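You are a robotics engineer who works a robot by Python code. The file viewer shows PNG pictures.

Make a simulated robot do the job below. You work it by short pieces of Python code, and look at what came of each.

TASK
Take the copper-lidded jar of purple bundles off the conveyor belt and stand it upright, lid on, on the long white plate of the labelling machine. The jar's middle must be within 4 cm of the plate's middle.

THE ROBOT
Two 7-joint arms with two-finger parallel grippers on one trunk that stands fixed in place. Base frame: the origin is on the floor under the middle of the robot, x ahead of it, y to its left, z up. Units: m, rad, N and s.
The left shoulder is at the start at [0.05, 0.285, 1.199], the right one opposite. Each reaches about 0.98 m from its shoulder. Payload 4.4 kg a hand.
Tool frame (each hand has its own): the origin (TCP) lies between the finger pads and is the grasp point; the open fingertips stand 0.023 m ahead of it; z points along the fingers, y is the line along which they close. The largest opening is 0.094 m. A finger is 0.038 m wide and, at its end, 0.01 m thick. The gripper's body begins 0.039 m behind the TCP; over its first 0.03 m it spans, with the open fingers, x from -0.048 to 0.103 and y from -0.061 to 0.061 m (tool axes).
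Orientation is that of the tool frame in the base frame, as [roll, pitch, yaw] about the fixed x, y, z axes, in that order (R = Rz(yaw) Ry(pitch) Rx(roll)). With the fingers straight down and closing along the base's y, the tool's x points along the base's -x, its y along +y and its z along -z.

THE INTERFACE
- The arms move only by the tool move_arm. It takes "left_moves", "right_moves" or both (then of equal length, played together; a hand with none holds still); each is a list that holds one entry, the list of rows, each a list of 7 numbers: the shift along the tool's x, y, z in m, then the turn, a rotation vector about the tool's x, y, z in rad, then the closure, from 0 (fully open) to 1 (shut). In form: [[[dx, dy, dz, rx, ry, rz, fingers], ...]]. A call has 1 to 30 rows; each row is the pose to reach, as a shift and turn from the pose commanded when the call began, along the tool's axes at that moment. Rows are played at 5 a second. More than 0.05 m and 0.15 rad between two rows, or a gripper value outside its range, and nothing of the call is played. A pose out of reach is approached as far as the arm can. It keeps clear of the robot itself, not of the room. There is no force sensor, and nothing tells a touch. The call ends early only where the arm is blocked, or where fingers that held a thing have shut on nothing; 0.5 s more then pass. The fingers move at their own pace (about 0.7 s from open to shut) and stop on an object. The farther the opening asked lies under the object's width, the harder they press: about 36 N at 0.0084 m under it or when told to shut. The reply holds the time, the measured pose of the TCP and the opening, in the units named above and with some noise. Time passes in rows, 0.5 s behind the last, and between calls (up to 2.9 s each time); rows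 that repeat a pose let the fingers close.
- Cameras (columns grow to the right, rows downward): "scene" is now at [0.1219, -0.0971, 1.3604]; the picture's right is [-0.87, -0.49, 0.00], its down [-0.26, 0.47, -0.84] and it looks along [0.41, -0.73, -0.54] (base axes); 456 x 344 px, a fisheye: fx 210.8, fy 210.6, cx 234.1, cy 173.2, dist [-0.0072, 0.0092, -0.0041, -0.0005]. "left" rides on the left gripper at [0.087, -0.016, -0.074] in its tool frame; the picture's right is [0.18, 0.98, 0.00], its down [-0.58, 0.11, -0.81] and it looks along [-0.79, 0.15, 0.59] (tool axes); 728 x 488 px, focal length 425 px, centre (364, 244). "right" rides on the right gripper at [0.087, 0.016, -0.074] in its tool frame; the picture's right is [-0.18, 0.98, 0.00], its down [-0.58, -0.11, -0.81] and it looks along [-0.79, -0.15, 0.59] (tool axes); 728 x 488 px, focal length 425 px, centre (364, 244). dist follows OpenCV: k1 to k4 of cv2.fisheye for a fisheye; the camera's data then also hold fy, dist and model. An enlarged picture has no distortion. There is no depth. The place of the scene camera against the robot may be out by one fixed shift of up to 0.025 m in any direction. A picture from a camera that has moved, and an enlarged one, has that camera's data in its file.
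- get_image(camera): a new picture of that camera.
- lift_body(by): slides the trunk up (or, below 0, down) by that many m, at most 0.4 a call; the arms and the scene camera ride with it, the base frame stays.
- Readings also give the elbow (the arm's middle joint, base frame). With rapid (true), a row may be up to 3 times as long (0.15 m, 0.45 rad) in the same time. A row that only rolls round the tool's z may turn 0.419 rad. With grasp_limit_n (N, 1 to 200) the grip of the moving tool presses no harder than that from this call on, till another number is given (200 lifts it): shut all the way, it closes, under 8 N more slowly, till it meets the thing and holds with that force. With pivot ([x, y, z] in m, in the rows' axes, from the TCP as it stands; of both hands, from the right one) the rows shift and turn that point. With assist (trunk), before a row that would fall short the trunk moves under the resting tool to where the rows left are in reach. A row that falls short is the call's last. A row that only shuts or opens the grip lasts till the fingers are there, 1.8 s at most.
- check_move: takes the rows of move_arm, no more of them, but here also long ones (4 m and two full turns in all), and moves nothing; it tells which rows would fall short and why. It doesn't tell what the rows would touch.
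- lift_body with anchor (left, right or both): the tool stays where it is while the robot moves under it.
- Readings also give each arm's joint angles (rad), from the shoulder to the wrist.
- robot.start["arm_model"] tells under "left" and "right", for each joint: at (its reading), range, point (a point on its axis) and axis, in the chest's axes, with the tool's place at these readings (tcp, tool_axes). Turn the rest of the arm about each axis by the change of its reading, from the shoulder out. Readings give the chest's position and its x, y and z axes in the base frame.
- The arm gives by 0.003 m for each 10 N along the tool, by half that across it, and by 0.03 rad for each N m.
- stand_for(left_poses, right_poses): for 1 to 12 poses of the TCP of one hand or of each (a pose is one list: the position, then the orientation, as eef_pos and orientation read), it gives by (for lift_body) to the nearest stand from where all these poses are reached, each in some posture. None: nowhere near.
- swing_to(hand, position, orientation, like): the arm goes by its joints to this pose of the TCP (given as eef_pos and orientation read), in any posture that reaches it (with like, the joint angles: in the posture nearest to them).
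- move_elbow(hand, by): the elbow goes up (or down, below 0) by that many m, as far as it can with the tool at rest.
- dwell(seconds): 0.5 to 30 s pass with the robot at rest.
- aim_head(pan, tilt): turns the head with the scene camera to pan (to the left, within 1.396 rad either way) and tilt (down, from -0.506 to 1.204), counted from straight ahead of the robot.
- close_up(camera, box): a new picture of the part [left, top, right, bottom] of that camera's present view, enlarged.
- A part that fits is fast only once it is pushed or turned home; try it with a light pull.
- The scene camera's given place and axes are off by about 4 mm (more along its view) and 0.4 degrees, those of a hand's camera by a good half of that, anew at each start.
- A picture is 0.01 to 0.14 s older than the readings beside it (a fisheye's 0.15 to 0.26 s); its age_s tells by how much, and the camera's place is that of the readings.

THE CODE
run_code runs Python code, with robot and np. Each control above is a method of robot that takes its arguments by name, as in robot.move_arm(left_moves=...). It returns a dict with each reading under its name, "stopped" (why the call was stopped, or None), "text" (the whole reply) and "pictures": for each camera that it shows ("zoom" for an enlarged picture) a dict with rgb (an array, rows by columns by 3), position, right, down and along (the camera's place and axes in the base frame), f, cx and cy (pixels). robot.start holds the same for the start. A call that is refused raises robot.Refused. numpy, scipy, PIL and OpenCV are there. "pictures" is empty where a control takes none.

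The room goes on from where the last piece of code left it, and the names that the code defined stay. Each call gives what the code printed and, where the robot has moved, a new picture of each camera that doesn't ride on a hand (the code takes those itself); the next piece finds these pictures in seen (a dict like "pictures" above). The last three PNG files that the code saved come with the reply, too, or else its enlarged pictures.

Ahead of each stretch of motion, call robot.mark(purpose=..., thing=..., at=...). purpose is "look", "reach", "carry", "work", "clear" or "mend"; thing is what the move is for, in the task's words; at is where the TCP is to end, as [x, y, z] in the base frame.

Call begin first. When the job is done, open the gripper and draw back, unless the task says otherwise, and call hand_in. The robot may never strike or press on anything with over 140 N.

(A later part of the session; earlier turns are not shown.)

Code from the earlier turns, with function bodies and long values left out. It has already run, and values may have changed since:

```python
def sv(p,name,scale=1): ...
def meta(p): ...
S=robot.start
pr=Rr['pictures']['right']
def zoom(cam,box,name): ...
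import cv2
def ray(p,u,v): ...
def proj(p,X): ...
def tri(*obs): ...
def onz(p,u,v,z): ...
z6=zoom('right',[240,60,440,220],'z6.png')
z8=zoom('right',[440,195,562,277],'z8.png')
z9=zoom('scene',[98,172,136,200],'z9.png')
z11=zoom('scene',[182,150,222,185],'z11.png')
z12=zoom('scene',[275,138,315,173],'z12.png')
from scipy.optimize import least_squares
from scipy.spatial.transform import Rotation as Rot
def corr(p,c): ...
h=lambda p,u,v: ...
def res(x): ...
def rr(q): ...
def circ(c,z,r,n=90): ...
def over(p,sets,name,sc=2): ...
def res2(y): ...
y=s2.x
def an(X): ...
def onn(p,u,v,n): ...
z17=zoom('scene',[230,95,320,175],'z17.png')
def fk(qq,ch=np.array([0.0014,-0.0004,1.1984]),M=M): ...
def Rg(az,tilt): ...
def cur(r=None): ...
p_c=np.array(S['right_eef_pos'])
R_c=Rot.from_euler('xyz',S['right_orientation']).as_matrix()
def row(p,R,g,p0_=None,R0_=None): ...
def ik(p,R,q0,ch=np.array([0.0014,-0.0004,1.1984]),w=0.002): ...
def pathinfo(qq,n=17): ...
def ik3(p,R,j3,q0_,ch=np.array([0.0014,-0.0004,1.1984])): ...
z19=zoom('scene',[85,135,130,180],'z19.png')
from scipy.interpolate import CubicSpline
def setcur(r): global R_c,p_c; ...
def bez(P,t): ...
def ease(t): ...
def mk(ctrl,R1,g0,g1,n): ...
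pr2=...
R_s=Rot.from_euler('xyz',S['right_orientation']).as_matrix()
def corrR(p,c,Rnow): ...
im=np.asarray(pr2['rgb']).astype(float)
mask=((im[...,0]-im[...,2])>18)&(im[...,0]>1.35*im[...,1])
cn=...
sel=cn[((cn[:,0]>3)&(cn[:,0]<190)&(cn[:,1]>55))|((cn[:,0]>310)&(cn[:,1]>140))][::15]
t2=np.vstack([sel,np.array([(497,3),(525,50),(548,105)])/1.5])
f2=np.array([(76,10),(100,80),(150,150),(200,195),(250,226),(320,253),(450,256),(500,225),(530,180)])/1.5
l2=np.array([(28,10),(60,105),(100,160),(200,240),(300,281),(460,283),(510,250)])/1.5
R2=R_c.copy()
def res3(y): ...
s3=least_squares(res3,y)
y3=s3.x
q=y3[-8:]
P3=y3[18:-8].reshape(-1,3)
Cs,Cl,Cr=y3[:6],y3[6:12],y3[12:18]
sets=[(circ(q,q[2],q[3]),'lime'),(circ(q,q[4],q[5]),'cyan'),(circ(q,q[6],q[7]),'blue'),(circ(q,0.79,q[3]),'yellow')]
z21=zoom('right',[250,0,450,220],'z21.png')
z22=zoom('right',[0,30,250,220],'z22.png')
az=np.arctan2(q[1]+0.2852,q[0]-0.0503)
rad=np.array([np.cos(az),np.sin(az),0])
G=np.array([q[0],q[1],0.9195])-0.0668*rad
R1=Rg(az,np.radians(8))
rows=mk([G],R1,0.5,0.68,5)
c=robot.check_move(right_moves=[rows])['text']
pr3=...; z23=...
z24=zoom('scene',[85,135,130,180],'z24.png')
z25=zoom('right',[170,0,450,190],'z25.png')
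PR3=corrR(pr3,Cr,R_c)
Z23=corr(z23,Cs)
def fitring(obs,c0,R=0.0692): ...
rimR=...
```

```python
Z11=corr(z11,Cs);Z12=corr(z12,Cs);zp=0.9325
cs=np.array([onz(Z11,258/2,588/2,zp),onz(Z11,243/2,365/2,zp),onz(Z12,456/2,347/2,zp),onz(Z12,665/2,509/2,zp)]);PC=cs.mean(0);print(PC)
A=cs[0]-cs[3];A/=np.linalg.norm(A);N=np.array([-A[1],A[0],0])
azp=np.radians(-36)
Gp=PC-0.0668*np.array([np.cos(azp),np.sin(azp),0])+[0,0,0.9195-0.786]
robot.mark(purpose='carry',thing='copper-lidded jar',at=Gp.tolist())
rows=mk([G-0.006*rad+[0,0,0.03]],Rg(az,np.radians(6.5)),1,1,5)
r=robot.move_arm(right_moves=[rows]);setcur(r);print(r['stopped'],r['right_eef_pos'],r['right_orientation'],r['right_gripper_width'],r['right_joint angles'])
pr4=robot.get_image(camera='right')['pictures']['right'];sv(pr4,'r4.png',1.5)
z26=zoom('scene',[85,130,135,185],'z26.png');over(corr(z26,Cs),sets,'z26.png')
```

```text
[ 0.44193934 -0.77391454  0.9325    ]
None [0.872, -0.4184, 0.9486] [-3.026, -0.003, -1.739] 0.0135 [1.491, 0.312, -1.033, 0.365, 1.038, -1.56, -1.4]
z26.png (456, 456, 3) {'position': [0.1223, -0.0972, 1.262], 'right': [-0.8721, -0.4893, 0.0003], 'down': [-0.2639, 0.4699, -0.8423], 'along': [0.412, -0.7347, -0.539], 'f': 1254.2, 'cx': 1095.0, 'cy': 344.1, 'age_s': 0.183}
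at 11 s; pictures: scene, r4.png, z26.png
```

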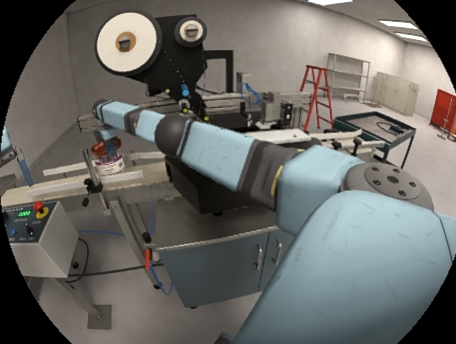

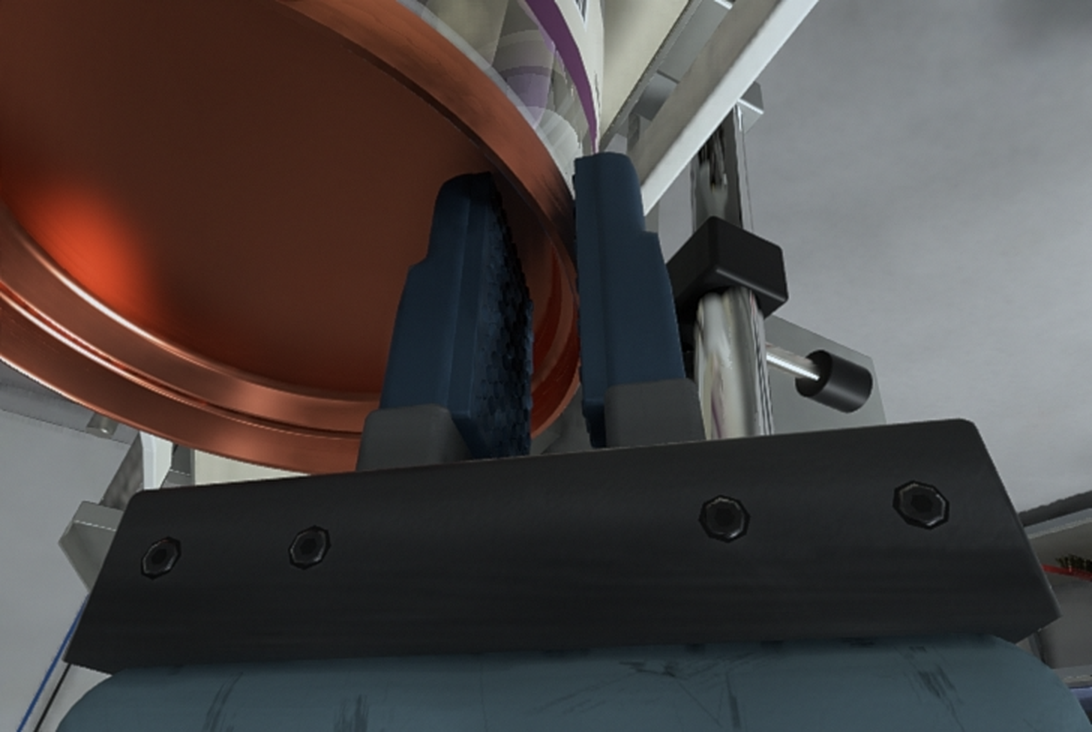

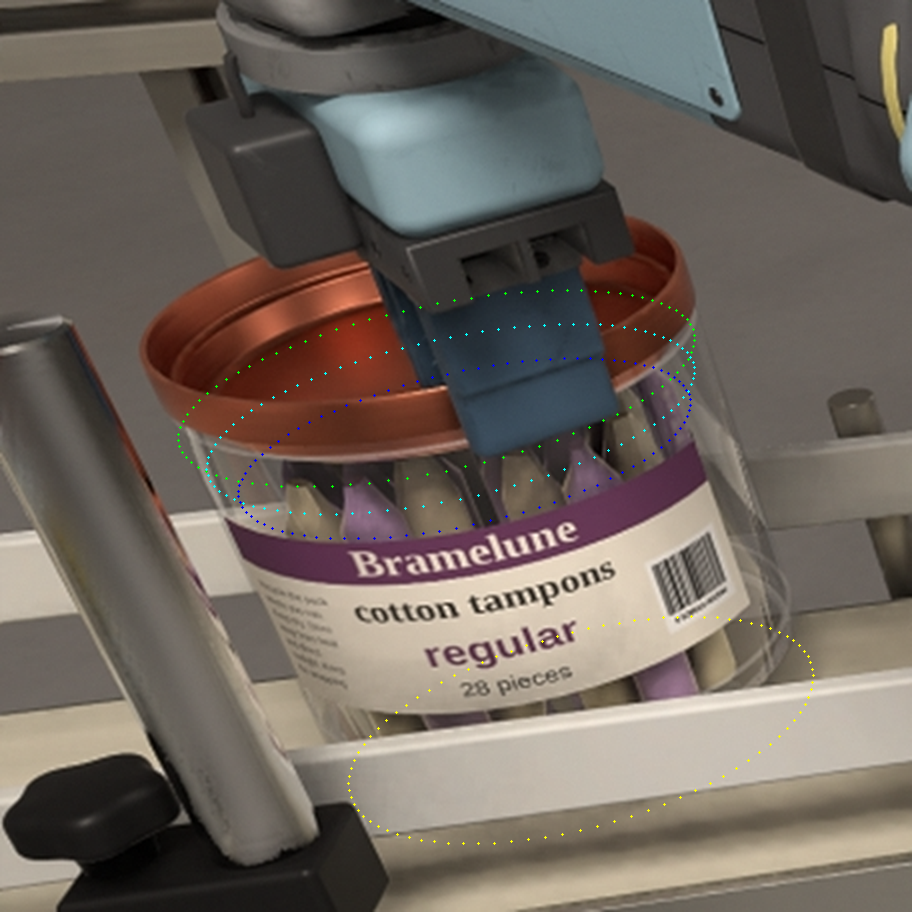

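```python
z27=zoom('scene',[230,75,320,155],'z27.png');sv(z27,'z27.png',2)
def W(a,n,z): return np.array([PC[0],PC[1],0])+a*A+n*N+[0,0,z]
H=0.1335;TL=np.radians(5.5)
def carry(wps,n,az0,az1,tl0):
    j0=p_c+0.0668*np.array([np.cos(az0),np.sin(az0),0])-[0,0,H]
    P=np.array([j0]+[W(*w) for w in wps]);s=np.r_[0,np.cumsum(np.linalg.norm(np.diff(P,axis=0),axis=1))];sp=CubicSpline(s/s[-1],P,bc_type='natural')
    rows=[];poses=[]
    for i in range(1,n+1):
        u=i/n;t=0.2*u+0.8*(3*u*u-2*u**3);w=np.clip((t-0.3)/0.65,0,1);a_=az0+(az1-az0)*(3*w*w-2*w**3)
        j=sp(t);p=j-0.0668*np.array([np.cos(a_),np.sin(a_),0])+[0,0,H];R=Rg(a_,tl0+(TL-tl0)*min(1,t*5));rows.append(row(p,R,1));poses.append((p,R,j))
    return rows,poses,s[-1]
wps=[(0.580,-0.097,0.87),(0.53,-0.045,0.905),(0.46,0.05,0.94),(0.37,0.125,0.965),(0.24,0.145,0.97),(0.11,0.12,0.97),(0.03,0.06,0.966),(0,0.003,0.955)]
rows,poses,Ln=carry(wps,30,az,azp,np.radians(6.5));print(Ln)
print(robot.check_move(right_moves=[rows])['text'])
eul=lambda R:Rot.from_matrix(R).as_euler('xyz').tolist()
print(robot.stand_for(right_poses=[poses[i][0].tolist()+eul(poses[i][1]) for i in(12,16,20,24,29)])['text'])
for cz in(1.10,1.17,1.2):
    ch=np.array([0.0003,-0.0002,cz]);qq=np.array(r['right_joint angles']);print('chest',cz)
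    for i,(p,R,j) in enumerate(poses):
        if cz>1.11 and i<5: continue
        qq,e=ik(p,R,qq,ch)
        if i%4==1: print('  ',an(j),qq.round(2),round(e,4),an(fk(qq,ch)[2][3]))
```

```text
z27.png (456, 456, 3) {'position': [0.1223, -0.0972, 1.262], 'right': [-0.8721, -0.4893, 0.0003], 'down': [-0.2639, 0.4699, -0.8423], 'along': [0.412, -0.7347, -0.539], 'f': 928.4, 'cx': 19.3, 'cy': 517.9, 'age_s': 0.183}
0.8100668919466143
every row is in reach
by: 0.0
chest 1.1
   [ 0.591 -0.105  0.835] [ 1.51  0.33 -1.03  0.4   1.04 -1.6  -1.4 ] 0.0 [0.269 0.253 1.085]
   [ 0.556 -0.074  0.893] [ 1.48  0.51 -0.99  0.79  1.09 -1.78 -1.23] 0.0 [0.199 0.224 1.075]
   [0.482 0.021 0.929] [ 1.36  0.75 -0.9   1.37  1.23 -1.97 -0.94] 0.0 [0.095 0.206 1.047]
   [0.382 0.119 0.963] [ 1.39  1.02 -0.93  1.82  1.51 -2.01 -0.61] 0.0 [-0.015  0.211  1.069]
   [0.235 0.145 0.97 ] [ 1.35  1.38 -0.87  2.07  1.68 -1.97 -0.48] 0.0 [-0.154  0.265  1.091]
   [0.102 0.116 0.97 ] [ 1.32  1.71 -0.91  2.06  1.73 -1.87 -0.63] 0.0 [-0.255  0.355  1.123]
   [0.023 0.05  0.964] [ 1.31  1.8  -0.96  1.87  1.67 -1.82 -0.85] 0.0 [-0.275  0.382  1.132]
   [0.    0.003 0.955] [ 1.29  1.76 -0.98  1.72  1.62 -1.79 -0.96] 0.0 [-0.267  0.37   1.129]
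chest 1.17
   [ 0.556 -0.074  0.893] [ 1.38  0.53 -1.    0.83  1.08 -1.69 -1.21] 0.0 [0.189 0.225 1.109]
   [0.482 0.021 0.929] [ 1.26  0.78 -0.93  1.41  1.2  -1.86 -0.93] 0.0 [0.079 0.211 1.086]
   [0.382 0.119 0.963] [ 1.16  1.02 -0.82  1.87  1.39 -1.95 -0.62] 0.0 [-0.024  0.22   1.09 ]
   [0.235 0.145 0.97 ] [ 1.04  1.42 -0.74  2.13  1.58 -1.83 -0.5 ] 0.0 [-0.173  0.279  1.145]
   [0.102 0.116 0.97 ] [ 1.02  1.82 -0.85  2.12  1.7  -1.6  -0.65] 0.0 [-0.27   0.379  1.227]
   [0.023 0.05  0.964] [ 1.01  1.89 -0.94  1.92  1.7  -1.53 -0.86] 0.0 [-0.283  0.403  1.242]
   [0.    0.003 0.955] [ 1.    1.85 -0.95  1.77  1.67 -1.53 -0.97] 0.0 [-0.275  0.387  1.233]
chest 1.2
   [ 0.556 -0.074  0.893] [ 1.34  0.53 -1.01  0.83  1.08 -1.65 -1.21] 0.0 [0.187 0.226 1.125]
   [0.482 0.021 0.929] [ 1.21  0.79 -0.94  1.42  1.19 -1.82 -0.93] 0.0 [0.073 0.213 1.104]
   [0.382 0.119 0.963] [ 1.11  1.03 -0.84  1.89  1.36 -1.9  -0.63] 0.0 [-0.033  0.224  1.112]
   [0.235 0.145 0.97 ] [ 0.98  1.45 -0.77  2.14  1.55 -1.75 -0.5 ] 0.0 [-0.181  0.284  1.176]
   [0.102 0.116 0.97 ] [ 0.97  1.83 -0.89  2.13  1.67 -1.51 -0.64] 0.0 [-0.271  0.382  1.264]
   [0.023 0.05  0.964] [ 0.96  1.9  -0.98  1.94  1.69 -1.44 -0.85] 0.0 [-0.282  0.404  1.279]
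   [0.    0.003 0.955] [ 0.95  1.85 -0.99  1.78  1.67 -1.44 -0.96] 0.0 [-0.274  0.388  1.268]
at 11 s; pictures: scene, z27.png
```

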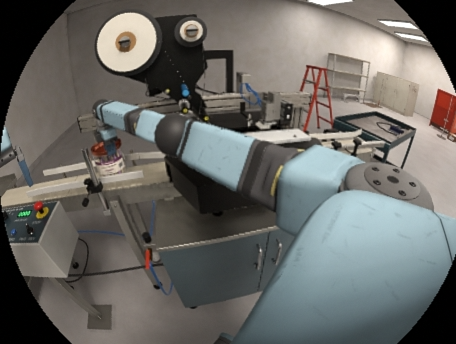

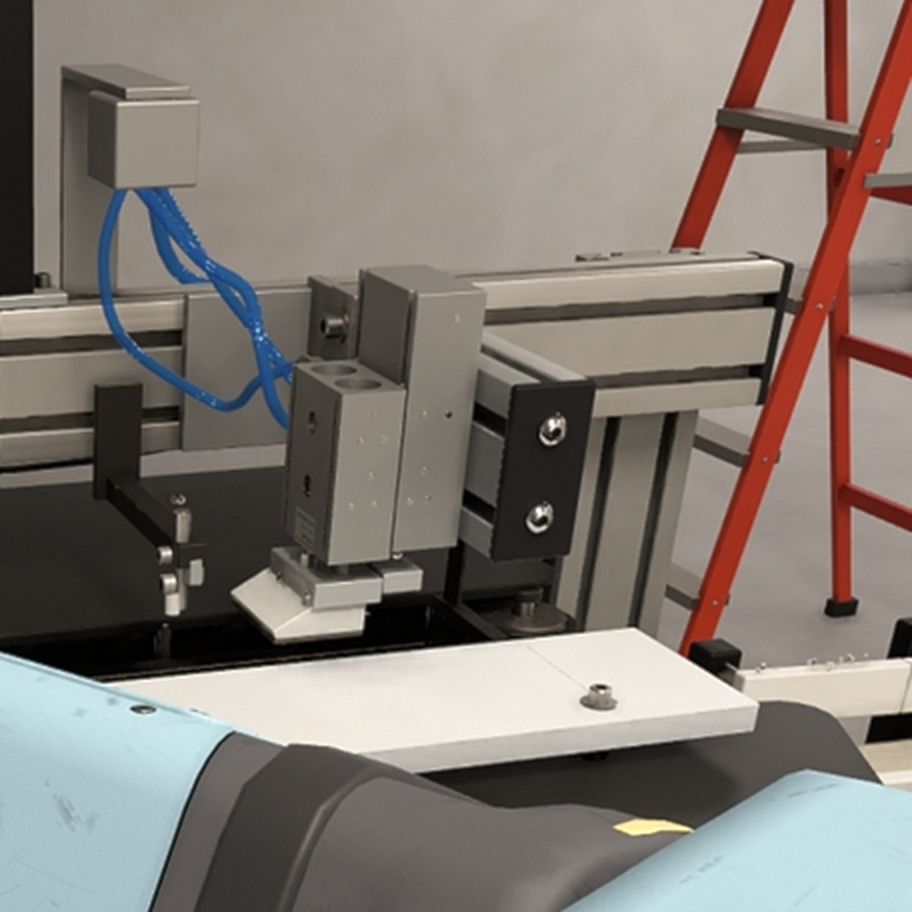

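```python
Z17=corr(z17,Cs);Z27=corr(z27,Cs)
for nm,a,b in(('padFL',(268,634),(275,642)),('padFR',(354,623),(363,635)),('padBL',(227,577),(231,592)),('blockFL',(327,412),(338,395)),('block2',(402,315),(415,292)),('bolt',(535,444),(552,430)),('sensor',(170,595),(173,610)),('platebolt',(584,690),(600,688)),('cornerN',(736,702),(758,704)),('cornerF',(619,612),(637,629))):
    X,e=tri((Z17,a[0]/2,a[1]/2),(Z27,b[0]/2,b[1]/2));print(nm,an(X),e)
print('sensor@n-0.1',an(onn(Z17,85,297,-0.1)))
X,e=tri((Z11,695/2,215/2),(corr(pr,Cr),193,134));print('peel',an(X),e)
```

```text
padFL [-0.062 -0.056  0.941] [0.0001, 0.0001]
padFR [-0.111 -0.064  0.937] [0.0001, 0.0001]
padBL [-0.061 -0.111  0.947] [0.0002, 0.0002]
blockFL [-0.076 -0.039  1.057] [0.0002, 0.0002]
block2 [-0.11  -0.045  1.096] [0.0, 0.0]
bolt [-0.165 -0.013  1.042] [0.0001, 0.0001]
sensor [-0.031 -0.112  0.941] [0.0001, 0.0001]
platebolt [-0.178  0.037  0.943] [0.0003, 0.0003]
cornerN [-0.252  0.048  0.931] [0.0001, 0.0001]
cornerF [-0.25  -0.051  0.931] [0.0008, 0.0008]
sensor@n-0.1 [-0.027 -0.1    0.947]
peel [ 0.13  -0.025  0.97 ] [0.005, 0.005]
at 11 s; pictures: none, as the robot has not moved
```

```python
wps=[(0.581,-0.097,0.872),(0.532,-0.045,0.907),(0.46,0.05,0.942),(0.37,0.122,0.965),(0.24,0.142,0.97),(0.115,0.118,0.97),(0.04,0.06,0.966),(0.010,0.004,0.953)]
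rows,poses,Ln=carry(wps,30,az,azp,np.radians(6.5))
c=robot.check_move(right_moves=[rows])['text'];print(c)
Js=np.array([j for _,_,j in poses]);print('pole gap',(np.linalg.norm(Js[:,:2]-P3[13][:2],axis=1)-0.085).min());print([an(j).tolist() for j in Js[:8]])
if 'every row' in c:
    robot.mark(purpose='carry',thing='copper-lidded jar',at=(poses[-1][0]-[0,0,0.021]).tolist())
    r=robot.move_arm(right_moves=[rows]);setcur(r);print(r['text'])
    pr5=robot.get_image(camera='right')['pictures']['right'];sv(pr5,'r5.png',1.5)
    z28=zoom('scene',[200,70,300,165],'z28.png');sv(z28,'z28.png',2)
```

```text
every row is in reach
pole gap 0.04093034332117444
[[0.594, -0.106, 0.823], [0.592, -0.105, 0.835], [0.589, -0.103, 0.85], [0.584, -0.099, 0.867], [0.574, -0.09, 0.882], [0.559, -0.076, 0.894], [0.541, -0.055, 0.903], [0.522, -0.032, 0.912]]
time_s: 17.8
left_eef_pos: [0.55, -0.0246, 1.1256]
left_orientation: [-3.14, 0.0, 3.141]
left_gripper_width: 0.0937
left_joint angles: [1.81, 0.211, -1.421, 1.538, -1.339, 1.775, -1.773]
left_elbow: [0.4523, 0.355, 1.1991]
right_eef_pos: [0.3921, -0.7254, 1.0857]
right_orientation: [-3.043, 0.002, -2.196]
right_gripper_width: 0.0134
right_joint angles: [1.421, 1.735, -1.089, 1.731, 1.593, -1.813, -0.948]
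right_elbow: [0.0033, -0.7009, 1.1197]
right joints allow a turn about the tool's z of: [3.84, -1.92]
trunk travel left (down, up): [-0.18, 0.383]
chest position: [0.0009, -0.0005, 1.1007]
chest axes: [[1.0, 0.0, -0.0001], [0.0, 1.0, 0.0003], [0.0001, -0.0003, 1.0]]
head pan, tilt: [-1.059, 0.569]
z28.png (456, 456, 3) {'position': [0.122, -0.0974, 1.2625], 'right': [-0.8721, -0.4893, 0.0], 'down': [-0.2637, 0.4701, -0.8423], 'along': [0.4121, -0.7346, -0.539], 'f': 856.4, 'cx': 152.4, 'cy': 482.2, 'age_s': 0.164}
at 18 s; pictures: scene, r5.png, z28.png
```

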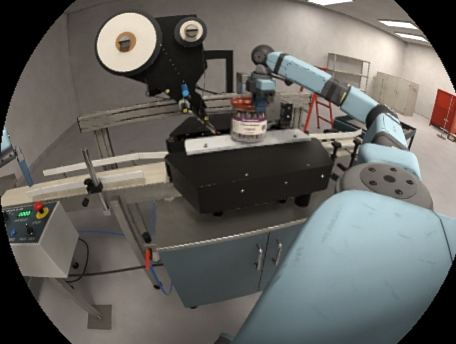

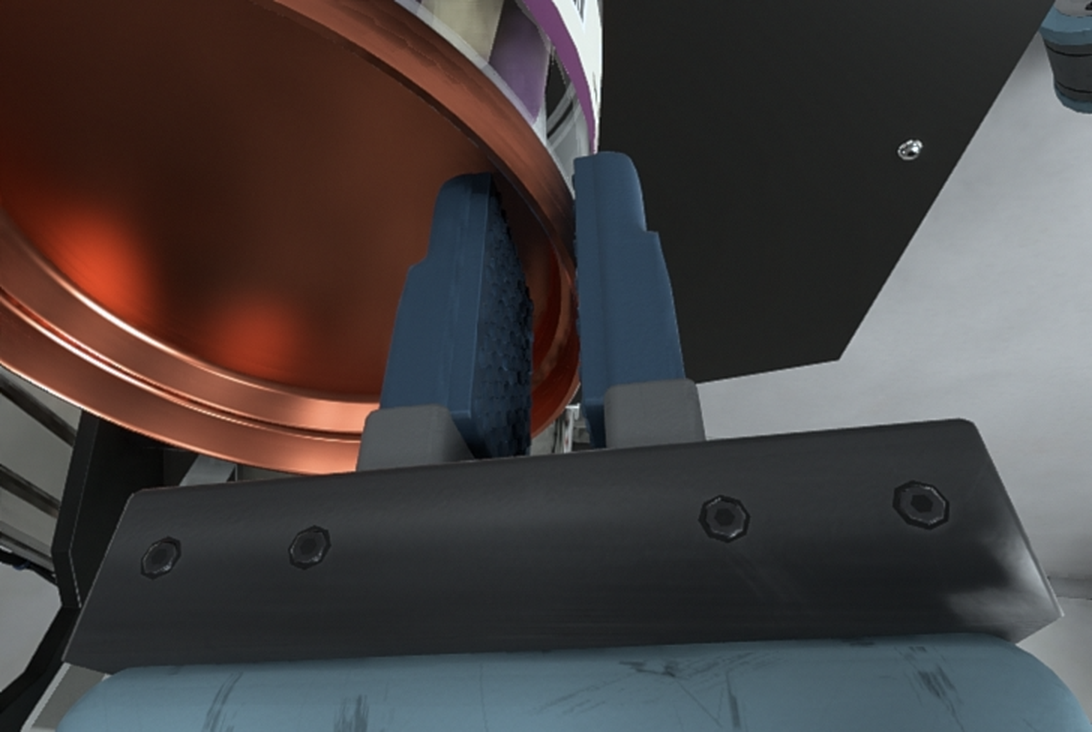

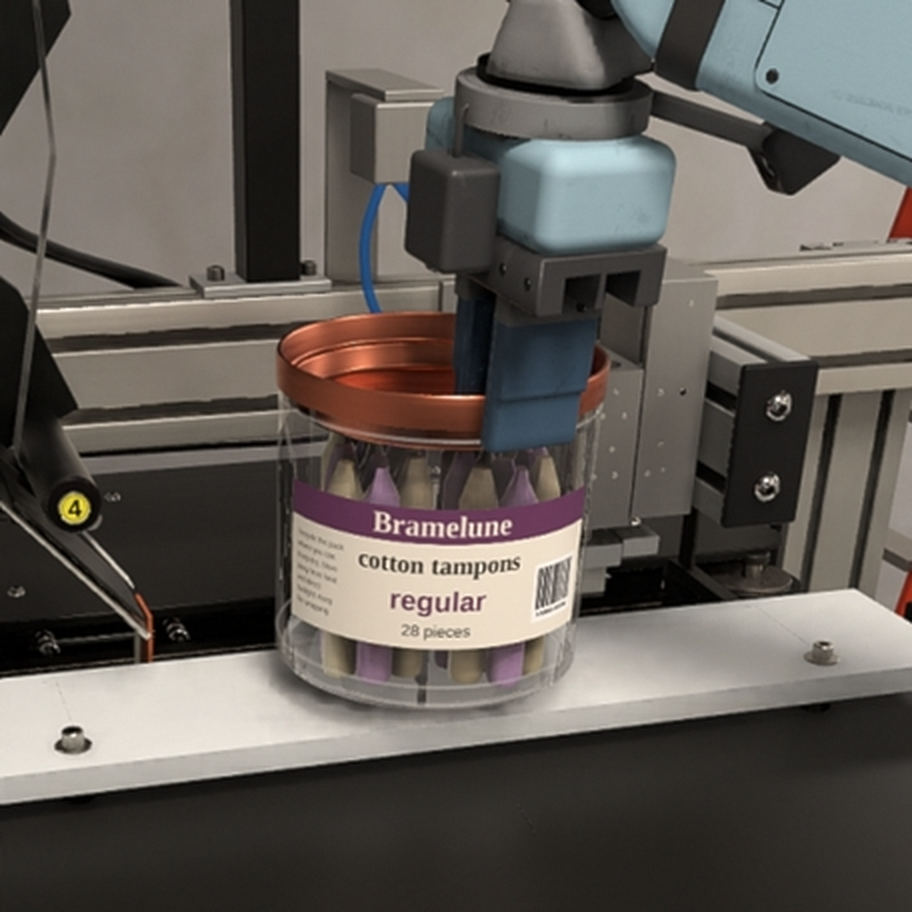

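```python
Z28=corr(z28,Cs);Z19=corr(z19,Cs);Z9=corr(z9,Cs);Z8=corr(z8,Cr)
w,e=fitring([(corrR(pr5,Cr,R_c),rimR+[-1.5,1]),(Z28,np.array([(277,352),(300,327),(350,314),(400,311),(450,313),(300,376),(350,389),(400,394),(450,396),(600,379),(611,362),(600,345)])/2)],poses[-1][2]+[0,0,0.131]);print(w,an(w[:3]),e)
for P,pts in((Z19,np.array([(450,883),(520,891),(600,889),(700,866),(780,828)])/2),(Z9,np.array([(380,756),(450,761),(520,757),(600,738),(670,705)])/2),(Z8,[(330,15),(250,25),(150,60),(70,125)])):
    for Rb in(0.064,0.067):
        s=least_squares(lambda z:[np.linalg.norm(onz(P,u,v,z[0])[:2]-q[:2])-Rb for u,v in pts],[0.79]);print('belt',Rb,s.x,np.std(s.fun))
z29=zoom('scene',[222,108,276,156],'z29.png')
over(corr(z29,Cs),[(circ(w,w[2]-0.131,0.066),'yellow'),(np.array([cs[0]+(cs[3]-cs[0])*t for t in np.linspace(0,1,100)]),'red'),(np.array([cs[1]+(cs[2]-cs[1])*t for t in np.linspace(0,1,100)]),'red')],'z29.png')
print('bolt',[ (an(X),e) for X,e in [tri((Z28,36,366),(corr(z6,Cr),215,118),(Z11,276,233.5))]])
```

```text
[ 0.44468874 -0.76430814  1.08246563 -0.02623401  0.0113216 ] [0.009 0.005 1.082] 0.0017714637107320377
belt 0.064 [0.78236862] 0.0010357747054291645
belt 0.067 [0.7843993] 0.001491745330086186
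belt 0.064 [0.78043196] 0.0008007283890059752
belt 0.067 [0.78279959] 0.0009391150034768966
belt 0.064 [0.78121175] 0.0006836933497523436
belt 0.067 [0.78409649] 0.0003254010435842367
z29.png (456, 456, 3) {'position': [0.122, -0.0974, 1.2625], 'right': [-0.8721, -0.4893, 0.0], 'down': [-0.2637, 0.4701, -0.8423], 'along': [0.4121, -0.7346, -0.539], 'f': 1701.1, 'cx': 101.0, 'cy': 573.8, 'age_s': 0.164}
bolt [(array([0.181, 0.028, 0.939]), [0.0003, 0.0001, 0.0004])]
at 18 s; pictures: z29.png
```

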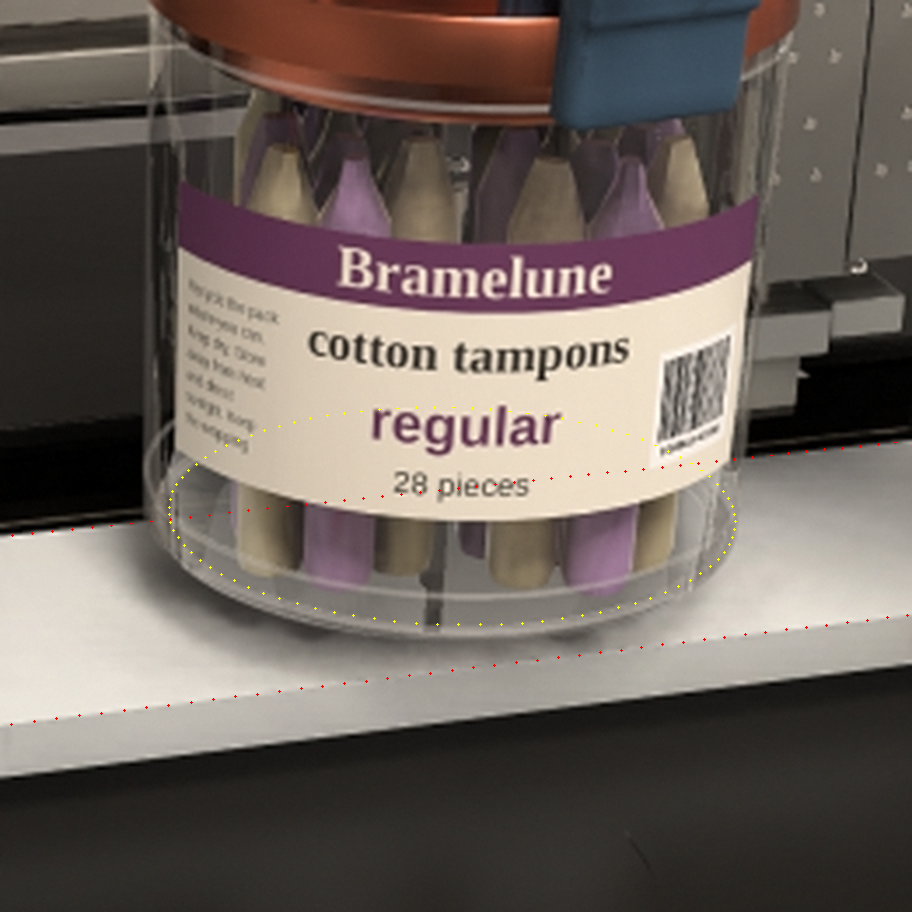

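```python
rows=mk([p_c+[0,0,-0.0185]-0.002*N],R_c,1,1,4)
r=robot.move_arm(right_moves=[rows]);setcur(r);print(r['stopped'],r['right_eef_pos'],r['right_orientation'],r['right_gripper_width'])
pr6=robot.get_image(camera='right')['pictures']['right'];sv(pr6,'r6.png',1.5)
z30=zoom('scene',[222,108,276,156],'z30.png')
over(corr(z30,Cs),[(circ(w[:3]-0.002*N,0.9315,0.066),'yellow')],'z30.png')
```

```text
None [0.3925, -0.7269, 1.0702] [-3.039, 0.0, -2.195] 0.0134
z30.png (456, 456, 3) {'position': [0.1214, -0.0959, 1.2629], 'right': [-0.8721, -0.4893, 0.0002], 'down': [-0.2632, 0.4688, -0.8432], 'along': [0.4125, -0.7354, -0.5376], 'f': 1701.1, 'cx': 101.0, 'cy': 573.8, 'age_s': 0.18}
at 19 s; pictures: scene, r6.png, z30.png
```

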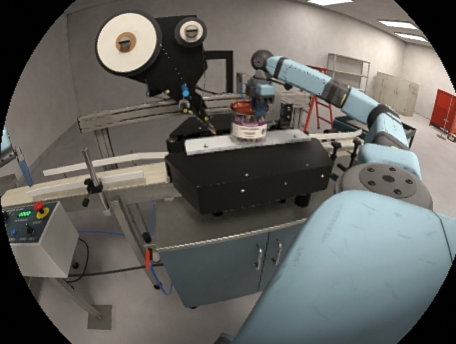

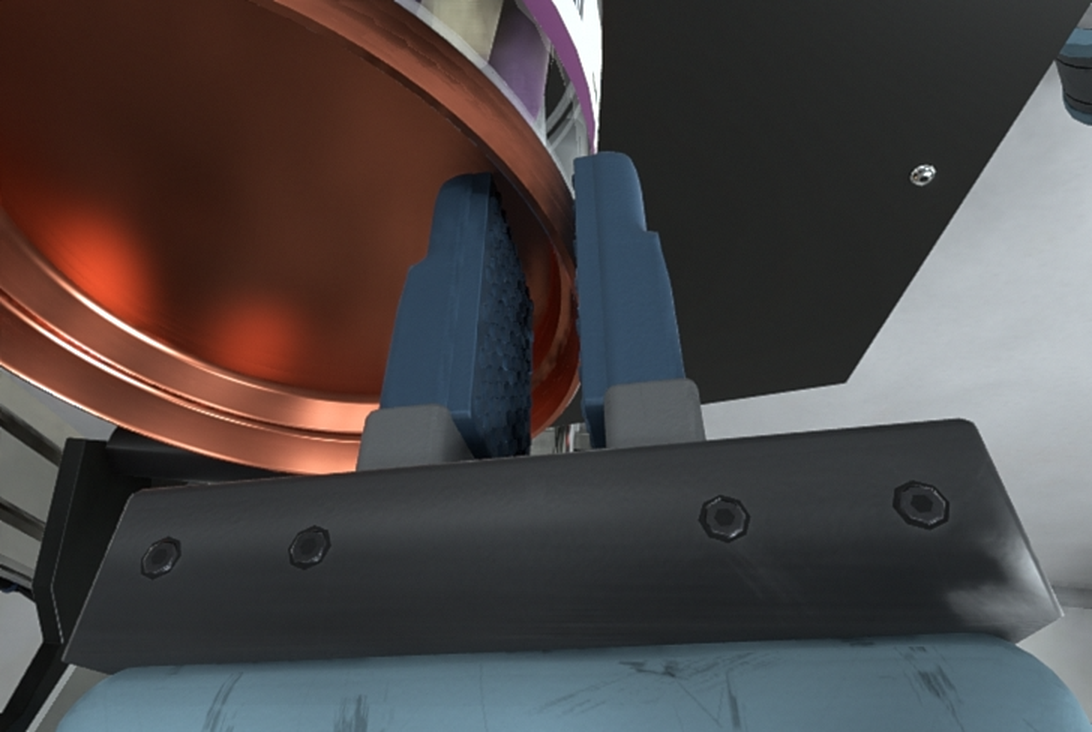

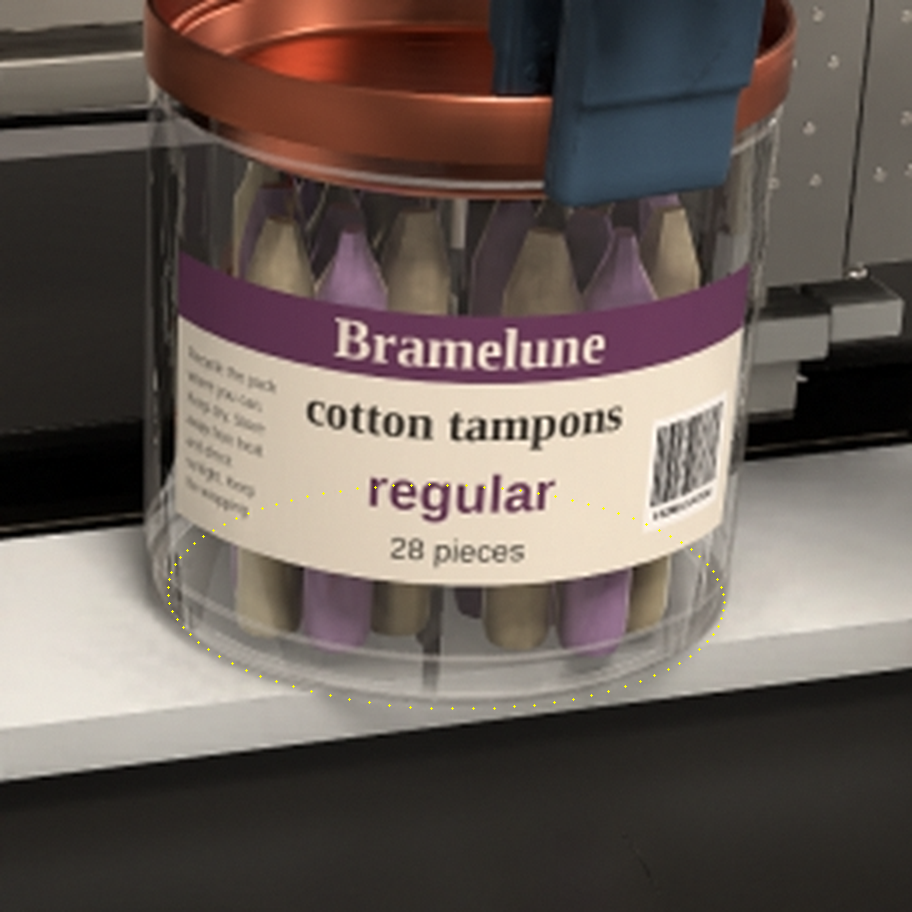

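```python
end=p_c+[0,0,0.09]+0.10*N+0.02*A
robot.mark(purpose='clear',thing='copper-lidded jar',at=end.tolist())
up=p_c-0.002*R_c[:,2]
rows=[row(up,R_c,1.0),row(up,R_c,0.5)]
for i in range(1,9):
    t=min(1,ease(i/8));rows.append(row(bez([up,p_c+[0,0,0.05],p_c+[0,0,0.09],end],t),R_c,max(0,0.5*(1-1.3*t))))
c=robot.check_move(right_moves=[rows])['text'];print(c)
if 'every row' in c:
    r=robot.move_arm(right_moves=[rows]);setcur(r);print(r['text'])
    z31=zoom('scene',[222,108,276,156],'z31.png');over(corr(z31,Cs),[(circ(w[:3]-0.002*N,0.934,0.066),'yellow')],'z31.png')
    z32=zoom('scene',[175,80,325,190],'z32.png');sv(z32,'z32.png',2)
    pr7=robot.get_image(camera='right')['pictures']['right'];sv(pr7,'r7.png',1.5)
```

```text
every row is in reach
time_s: 21.7
left_eef_pos: [0.5511, -0.0263, 1.126]
left_orientation: [-3.14, 0.0, 3.141]
left_gripper_width: 0.0937
left_joint angles: [1.81, 0.211, -1.421, 1.538, -1.339, 1.773, -1.773]
left_elbow: [0.4523, 0.355, 1.1991]
right_eef_pos: [0.3375, -0.6431, 1.1585]
right_orientation: [-3.046, 0.003, -2.197]
right_gripper_width: 0.0939
right_joint angles: [1.384, 1.789, -0.846, 1.946, 1.751, -1.988, -0.744]
right_elbow: [-0.0239, -0.6991, 1.1287]
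right joints allow a turn about the tool's z of: [3.665, -2.269]
trunk travel left (down, up): [-0.18, 0.383]
chest position: [-0.0002, 0.001, 1.1021]
chest axes: [[1.0, 0.0, -0.0001], [0.0, 1.0, 0.0], [0.0001, 0.0, 1.0]]
head pan, tilt: [-1.059, 0.569]
z31.png (456, 456, 3) {'position': [0.122, -0.0971, 1.2629], 'right': [-0.8721, -0.4892, 0.0001], 'down': [-0.2636, 0.4698, -0.8425], 'along': [0.4121, -0.7348, -0.5387], 'f': 1701.1, 'cx': 101.0, 'cy': 573.8, 'age_s': 0.163}
z32.png (456, 456, 3) {'position': [0.122, -0.0971, 1.2629], 'right': [-0.8721, -0.4892, 0.0001], 'down': [-0.2636, 0.4698, -0.8425], 'along': [0.4121, -0.7348, -0.5387], 'f': 564.9, 'cx': 174.9, 'cy': 347.7, 'age_s': 0.163}
at 22 s; pictures: scene, z31.png, z32.png, r7.png
```

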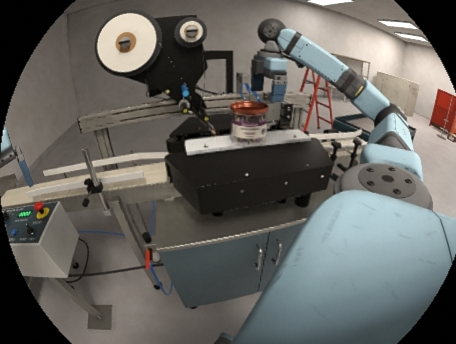

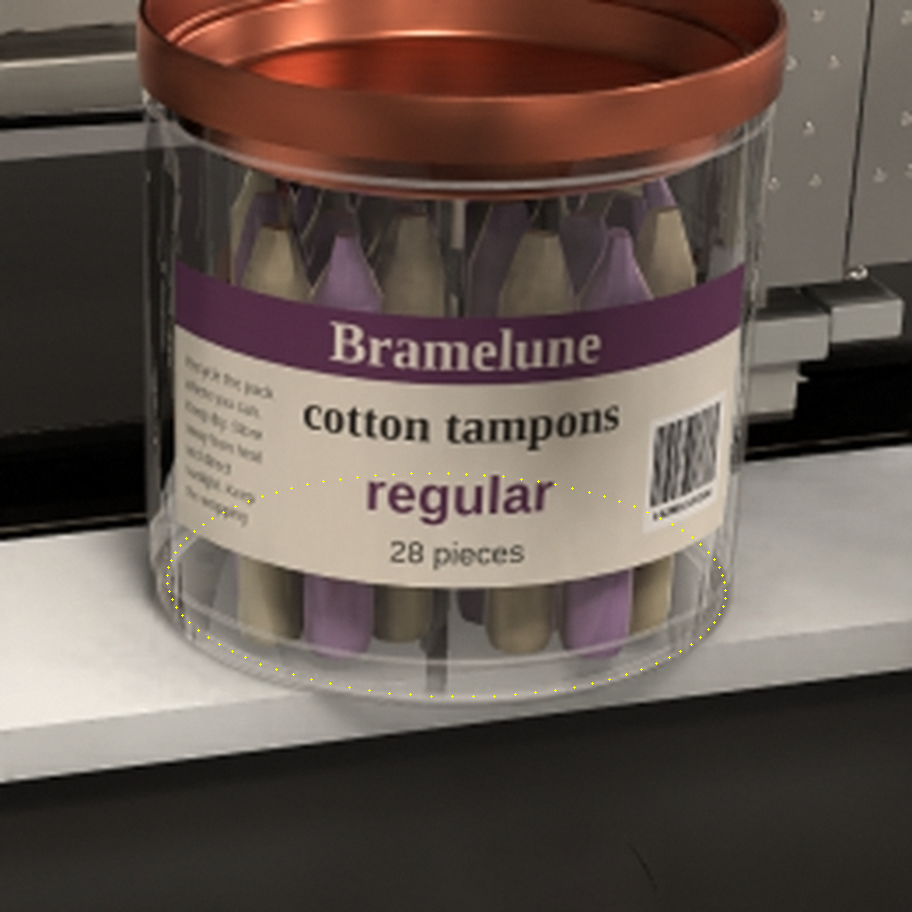

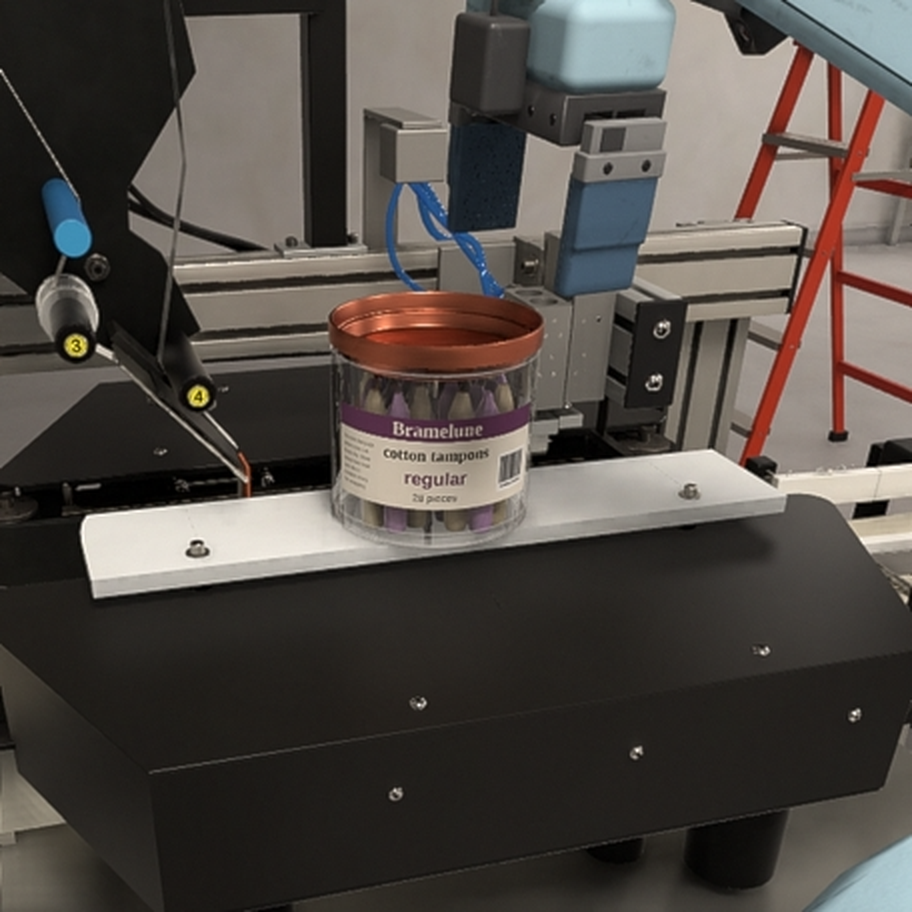

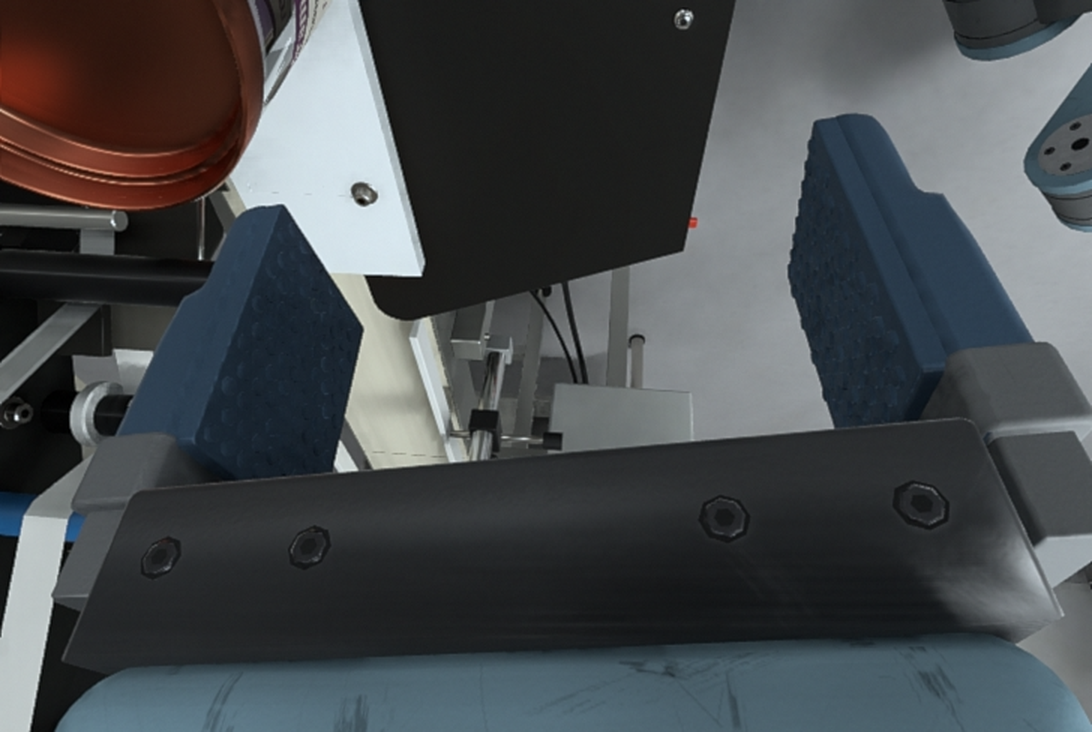

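```python
Z32=corr(z32,Cs);PR7=corrR(pr7,Cr,R_c)
w2,e=fitring([(PR7,np.array([(0,180),(60,200),(130,209),(190,199),(230,170),(248,110),(238,50),(220,0)])/1.5),(Z32,np.array([(329,318),(360,298),(420,291),(480,295),(530,310),(545,325),(500,343),(440,342),(370,335)])/2)],w[:3]-[0,0,0.016])
cs2=np.array([onz(Z32,u/2,v/2,0.9325) for u,v in((92,581),(86,516),(713,449),(787,496))])
print('lid',w2.round(4),e,'tilt deg',np.degrees(np.hypot(*w2[3:])),'plate mid',cs2.mean(0).round(4),'offset',np.linalg.norm(w2[:2]-cs2.mean(0)[:2]),np.linalg.norm(w2[:2]-PC[:2]))
```

```text
lid [ 0.4458 -0.7658  1.0671 -0.0145 -0.0234] 0.0018286692182591128 tilt deg 1.5761343326760815 plate mid [ 0.4406 -0.7719  0.9325] offset 0.007922283532938654 0.008946979872387304
at 22 s; pictures: none, as the robot has not moved
```

Request:
hand_in()

```text
Handed in.
```

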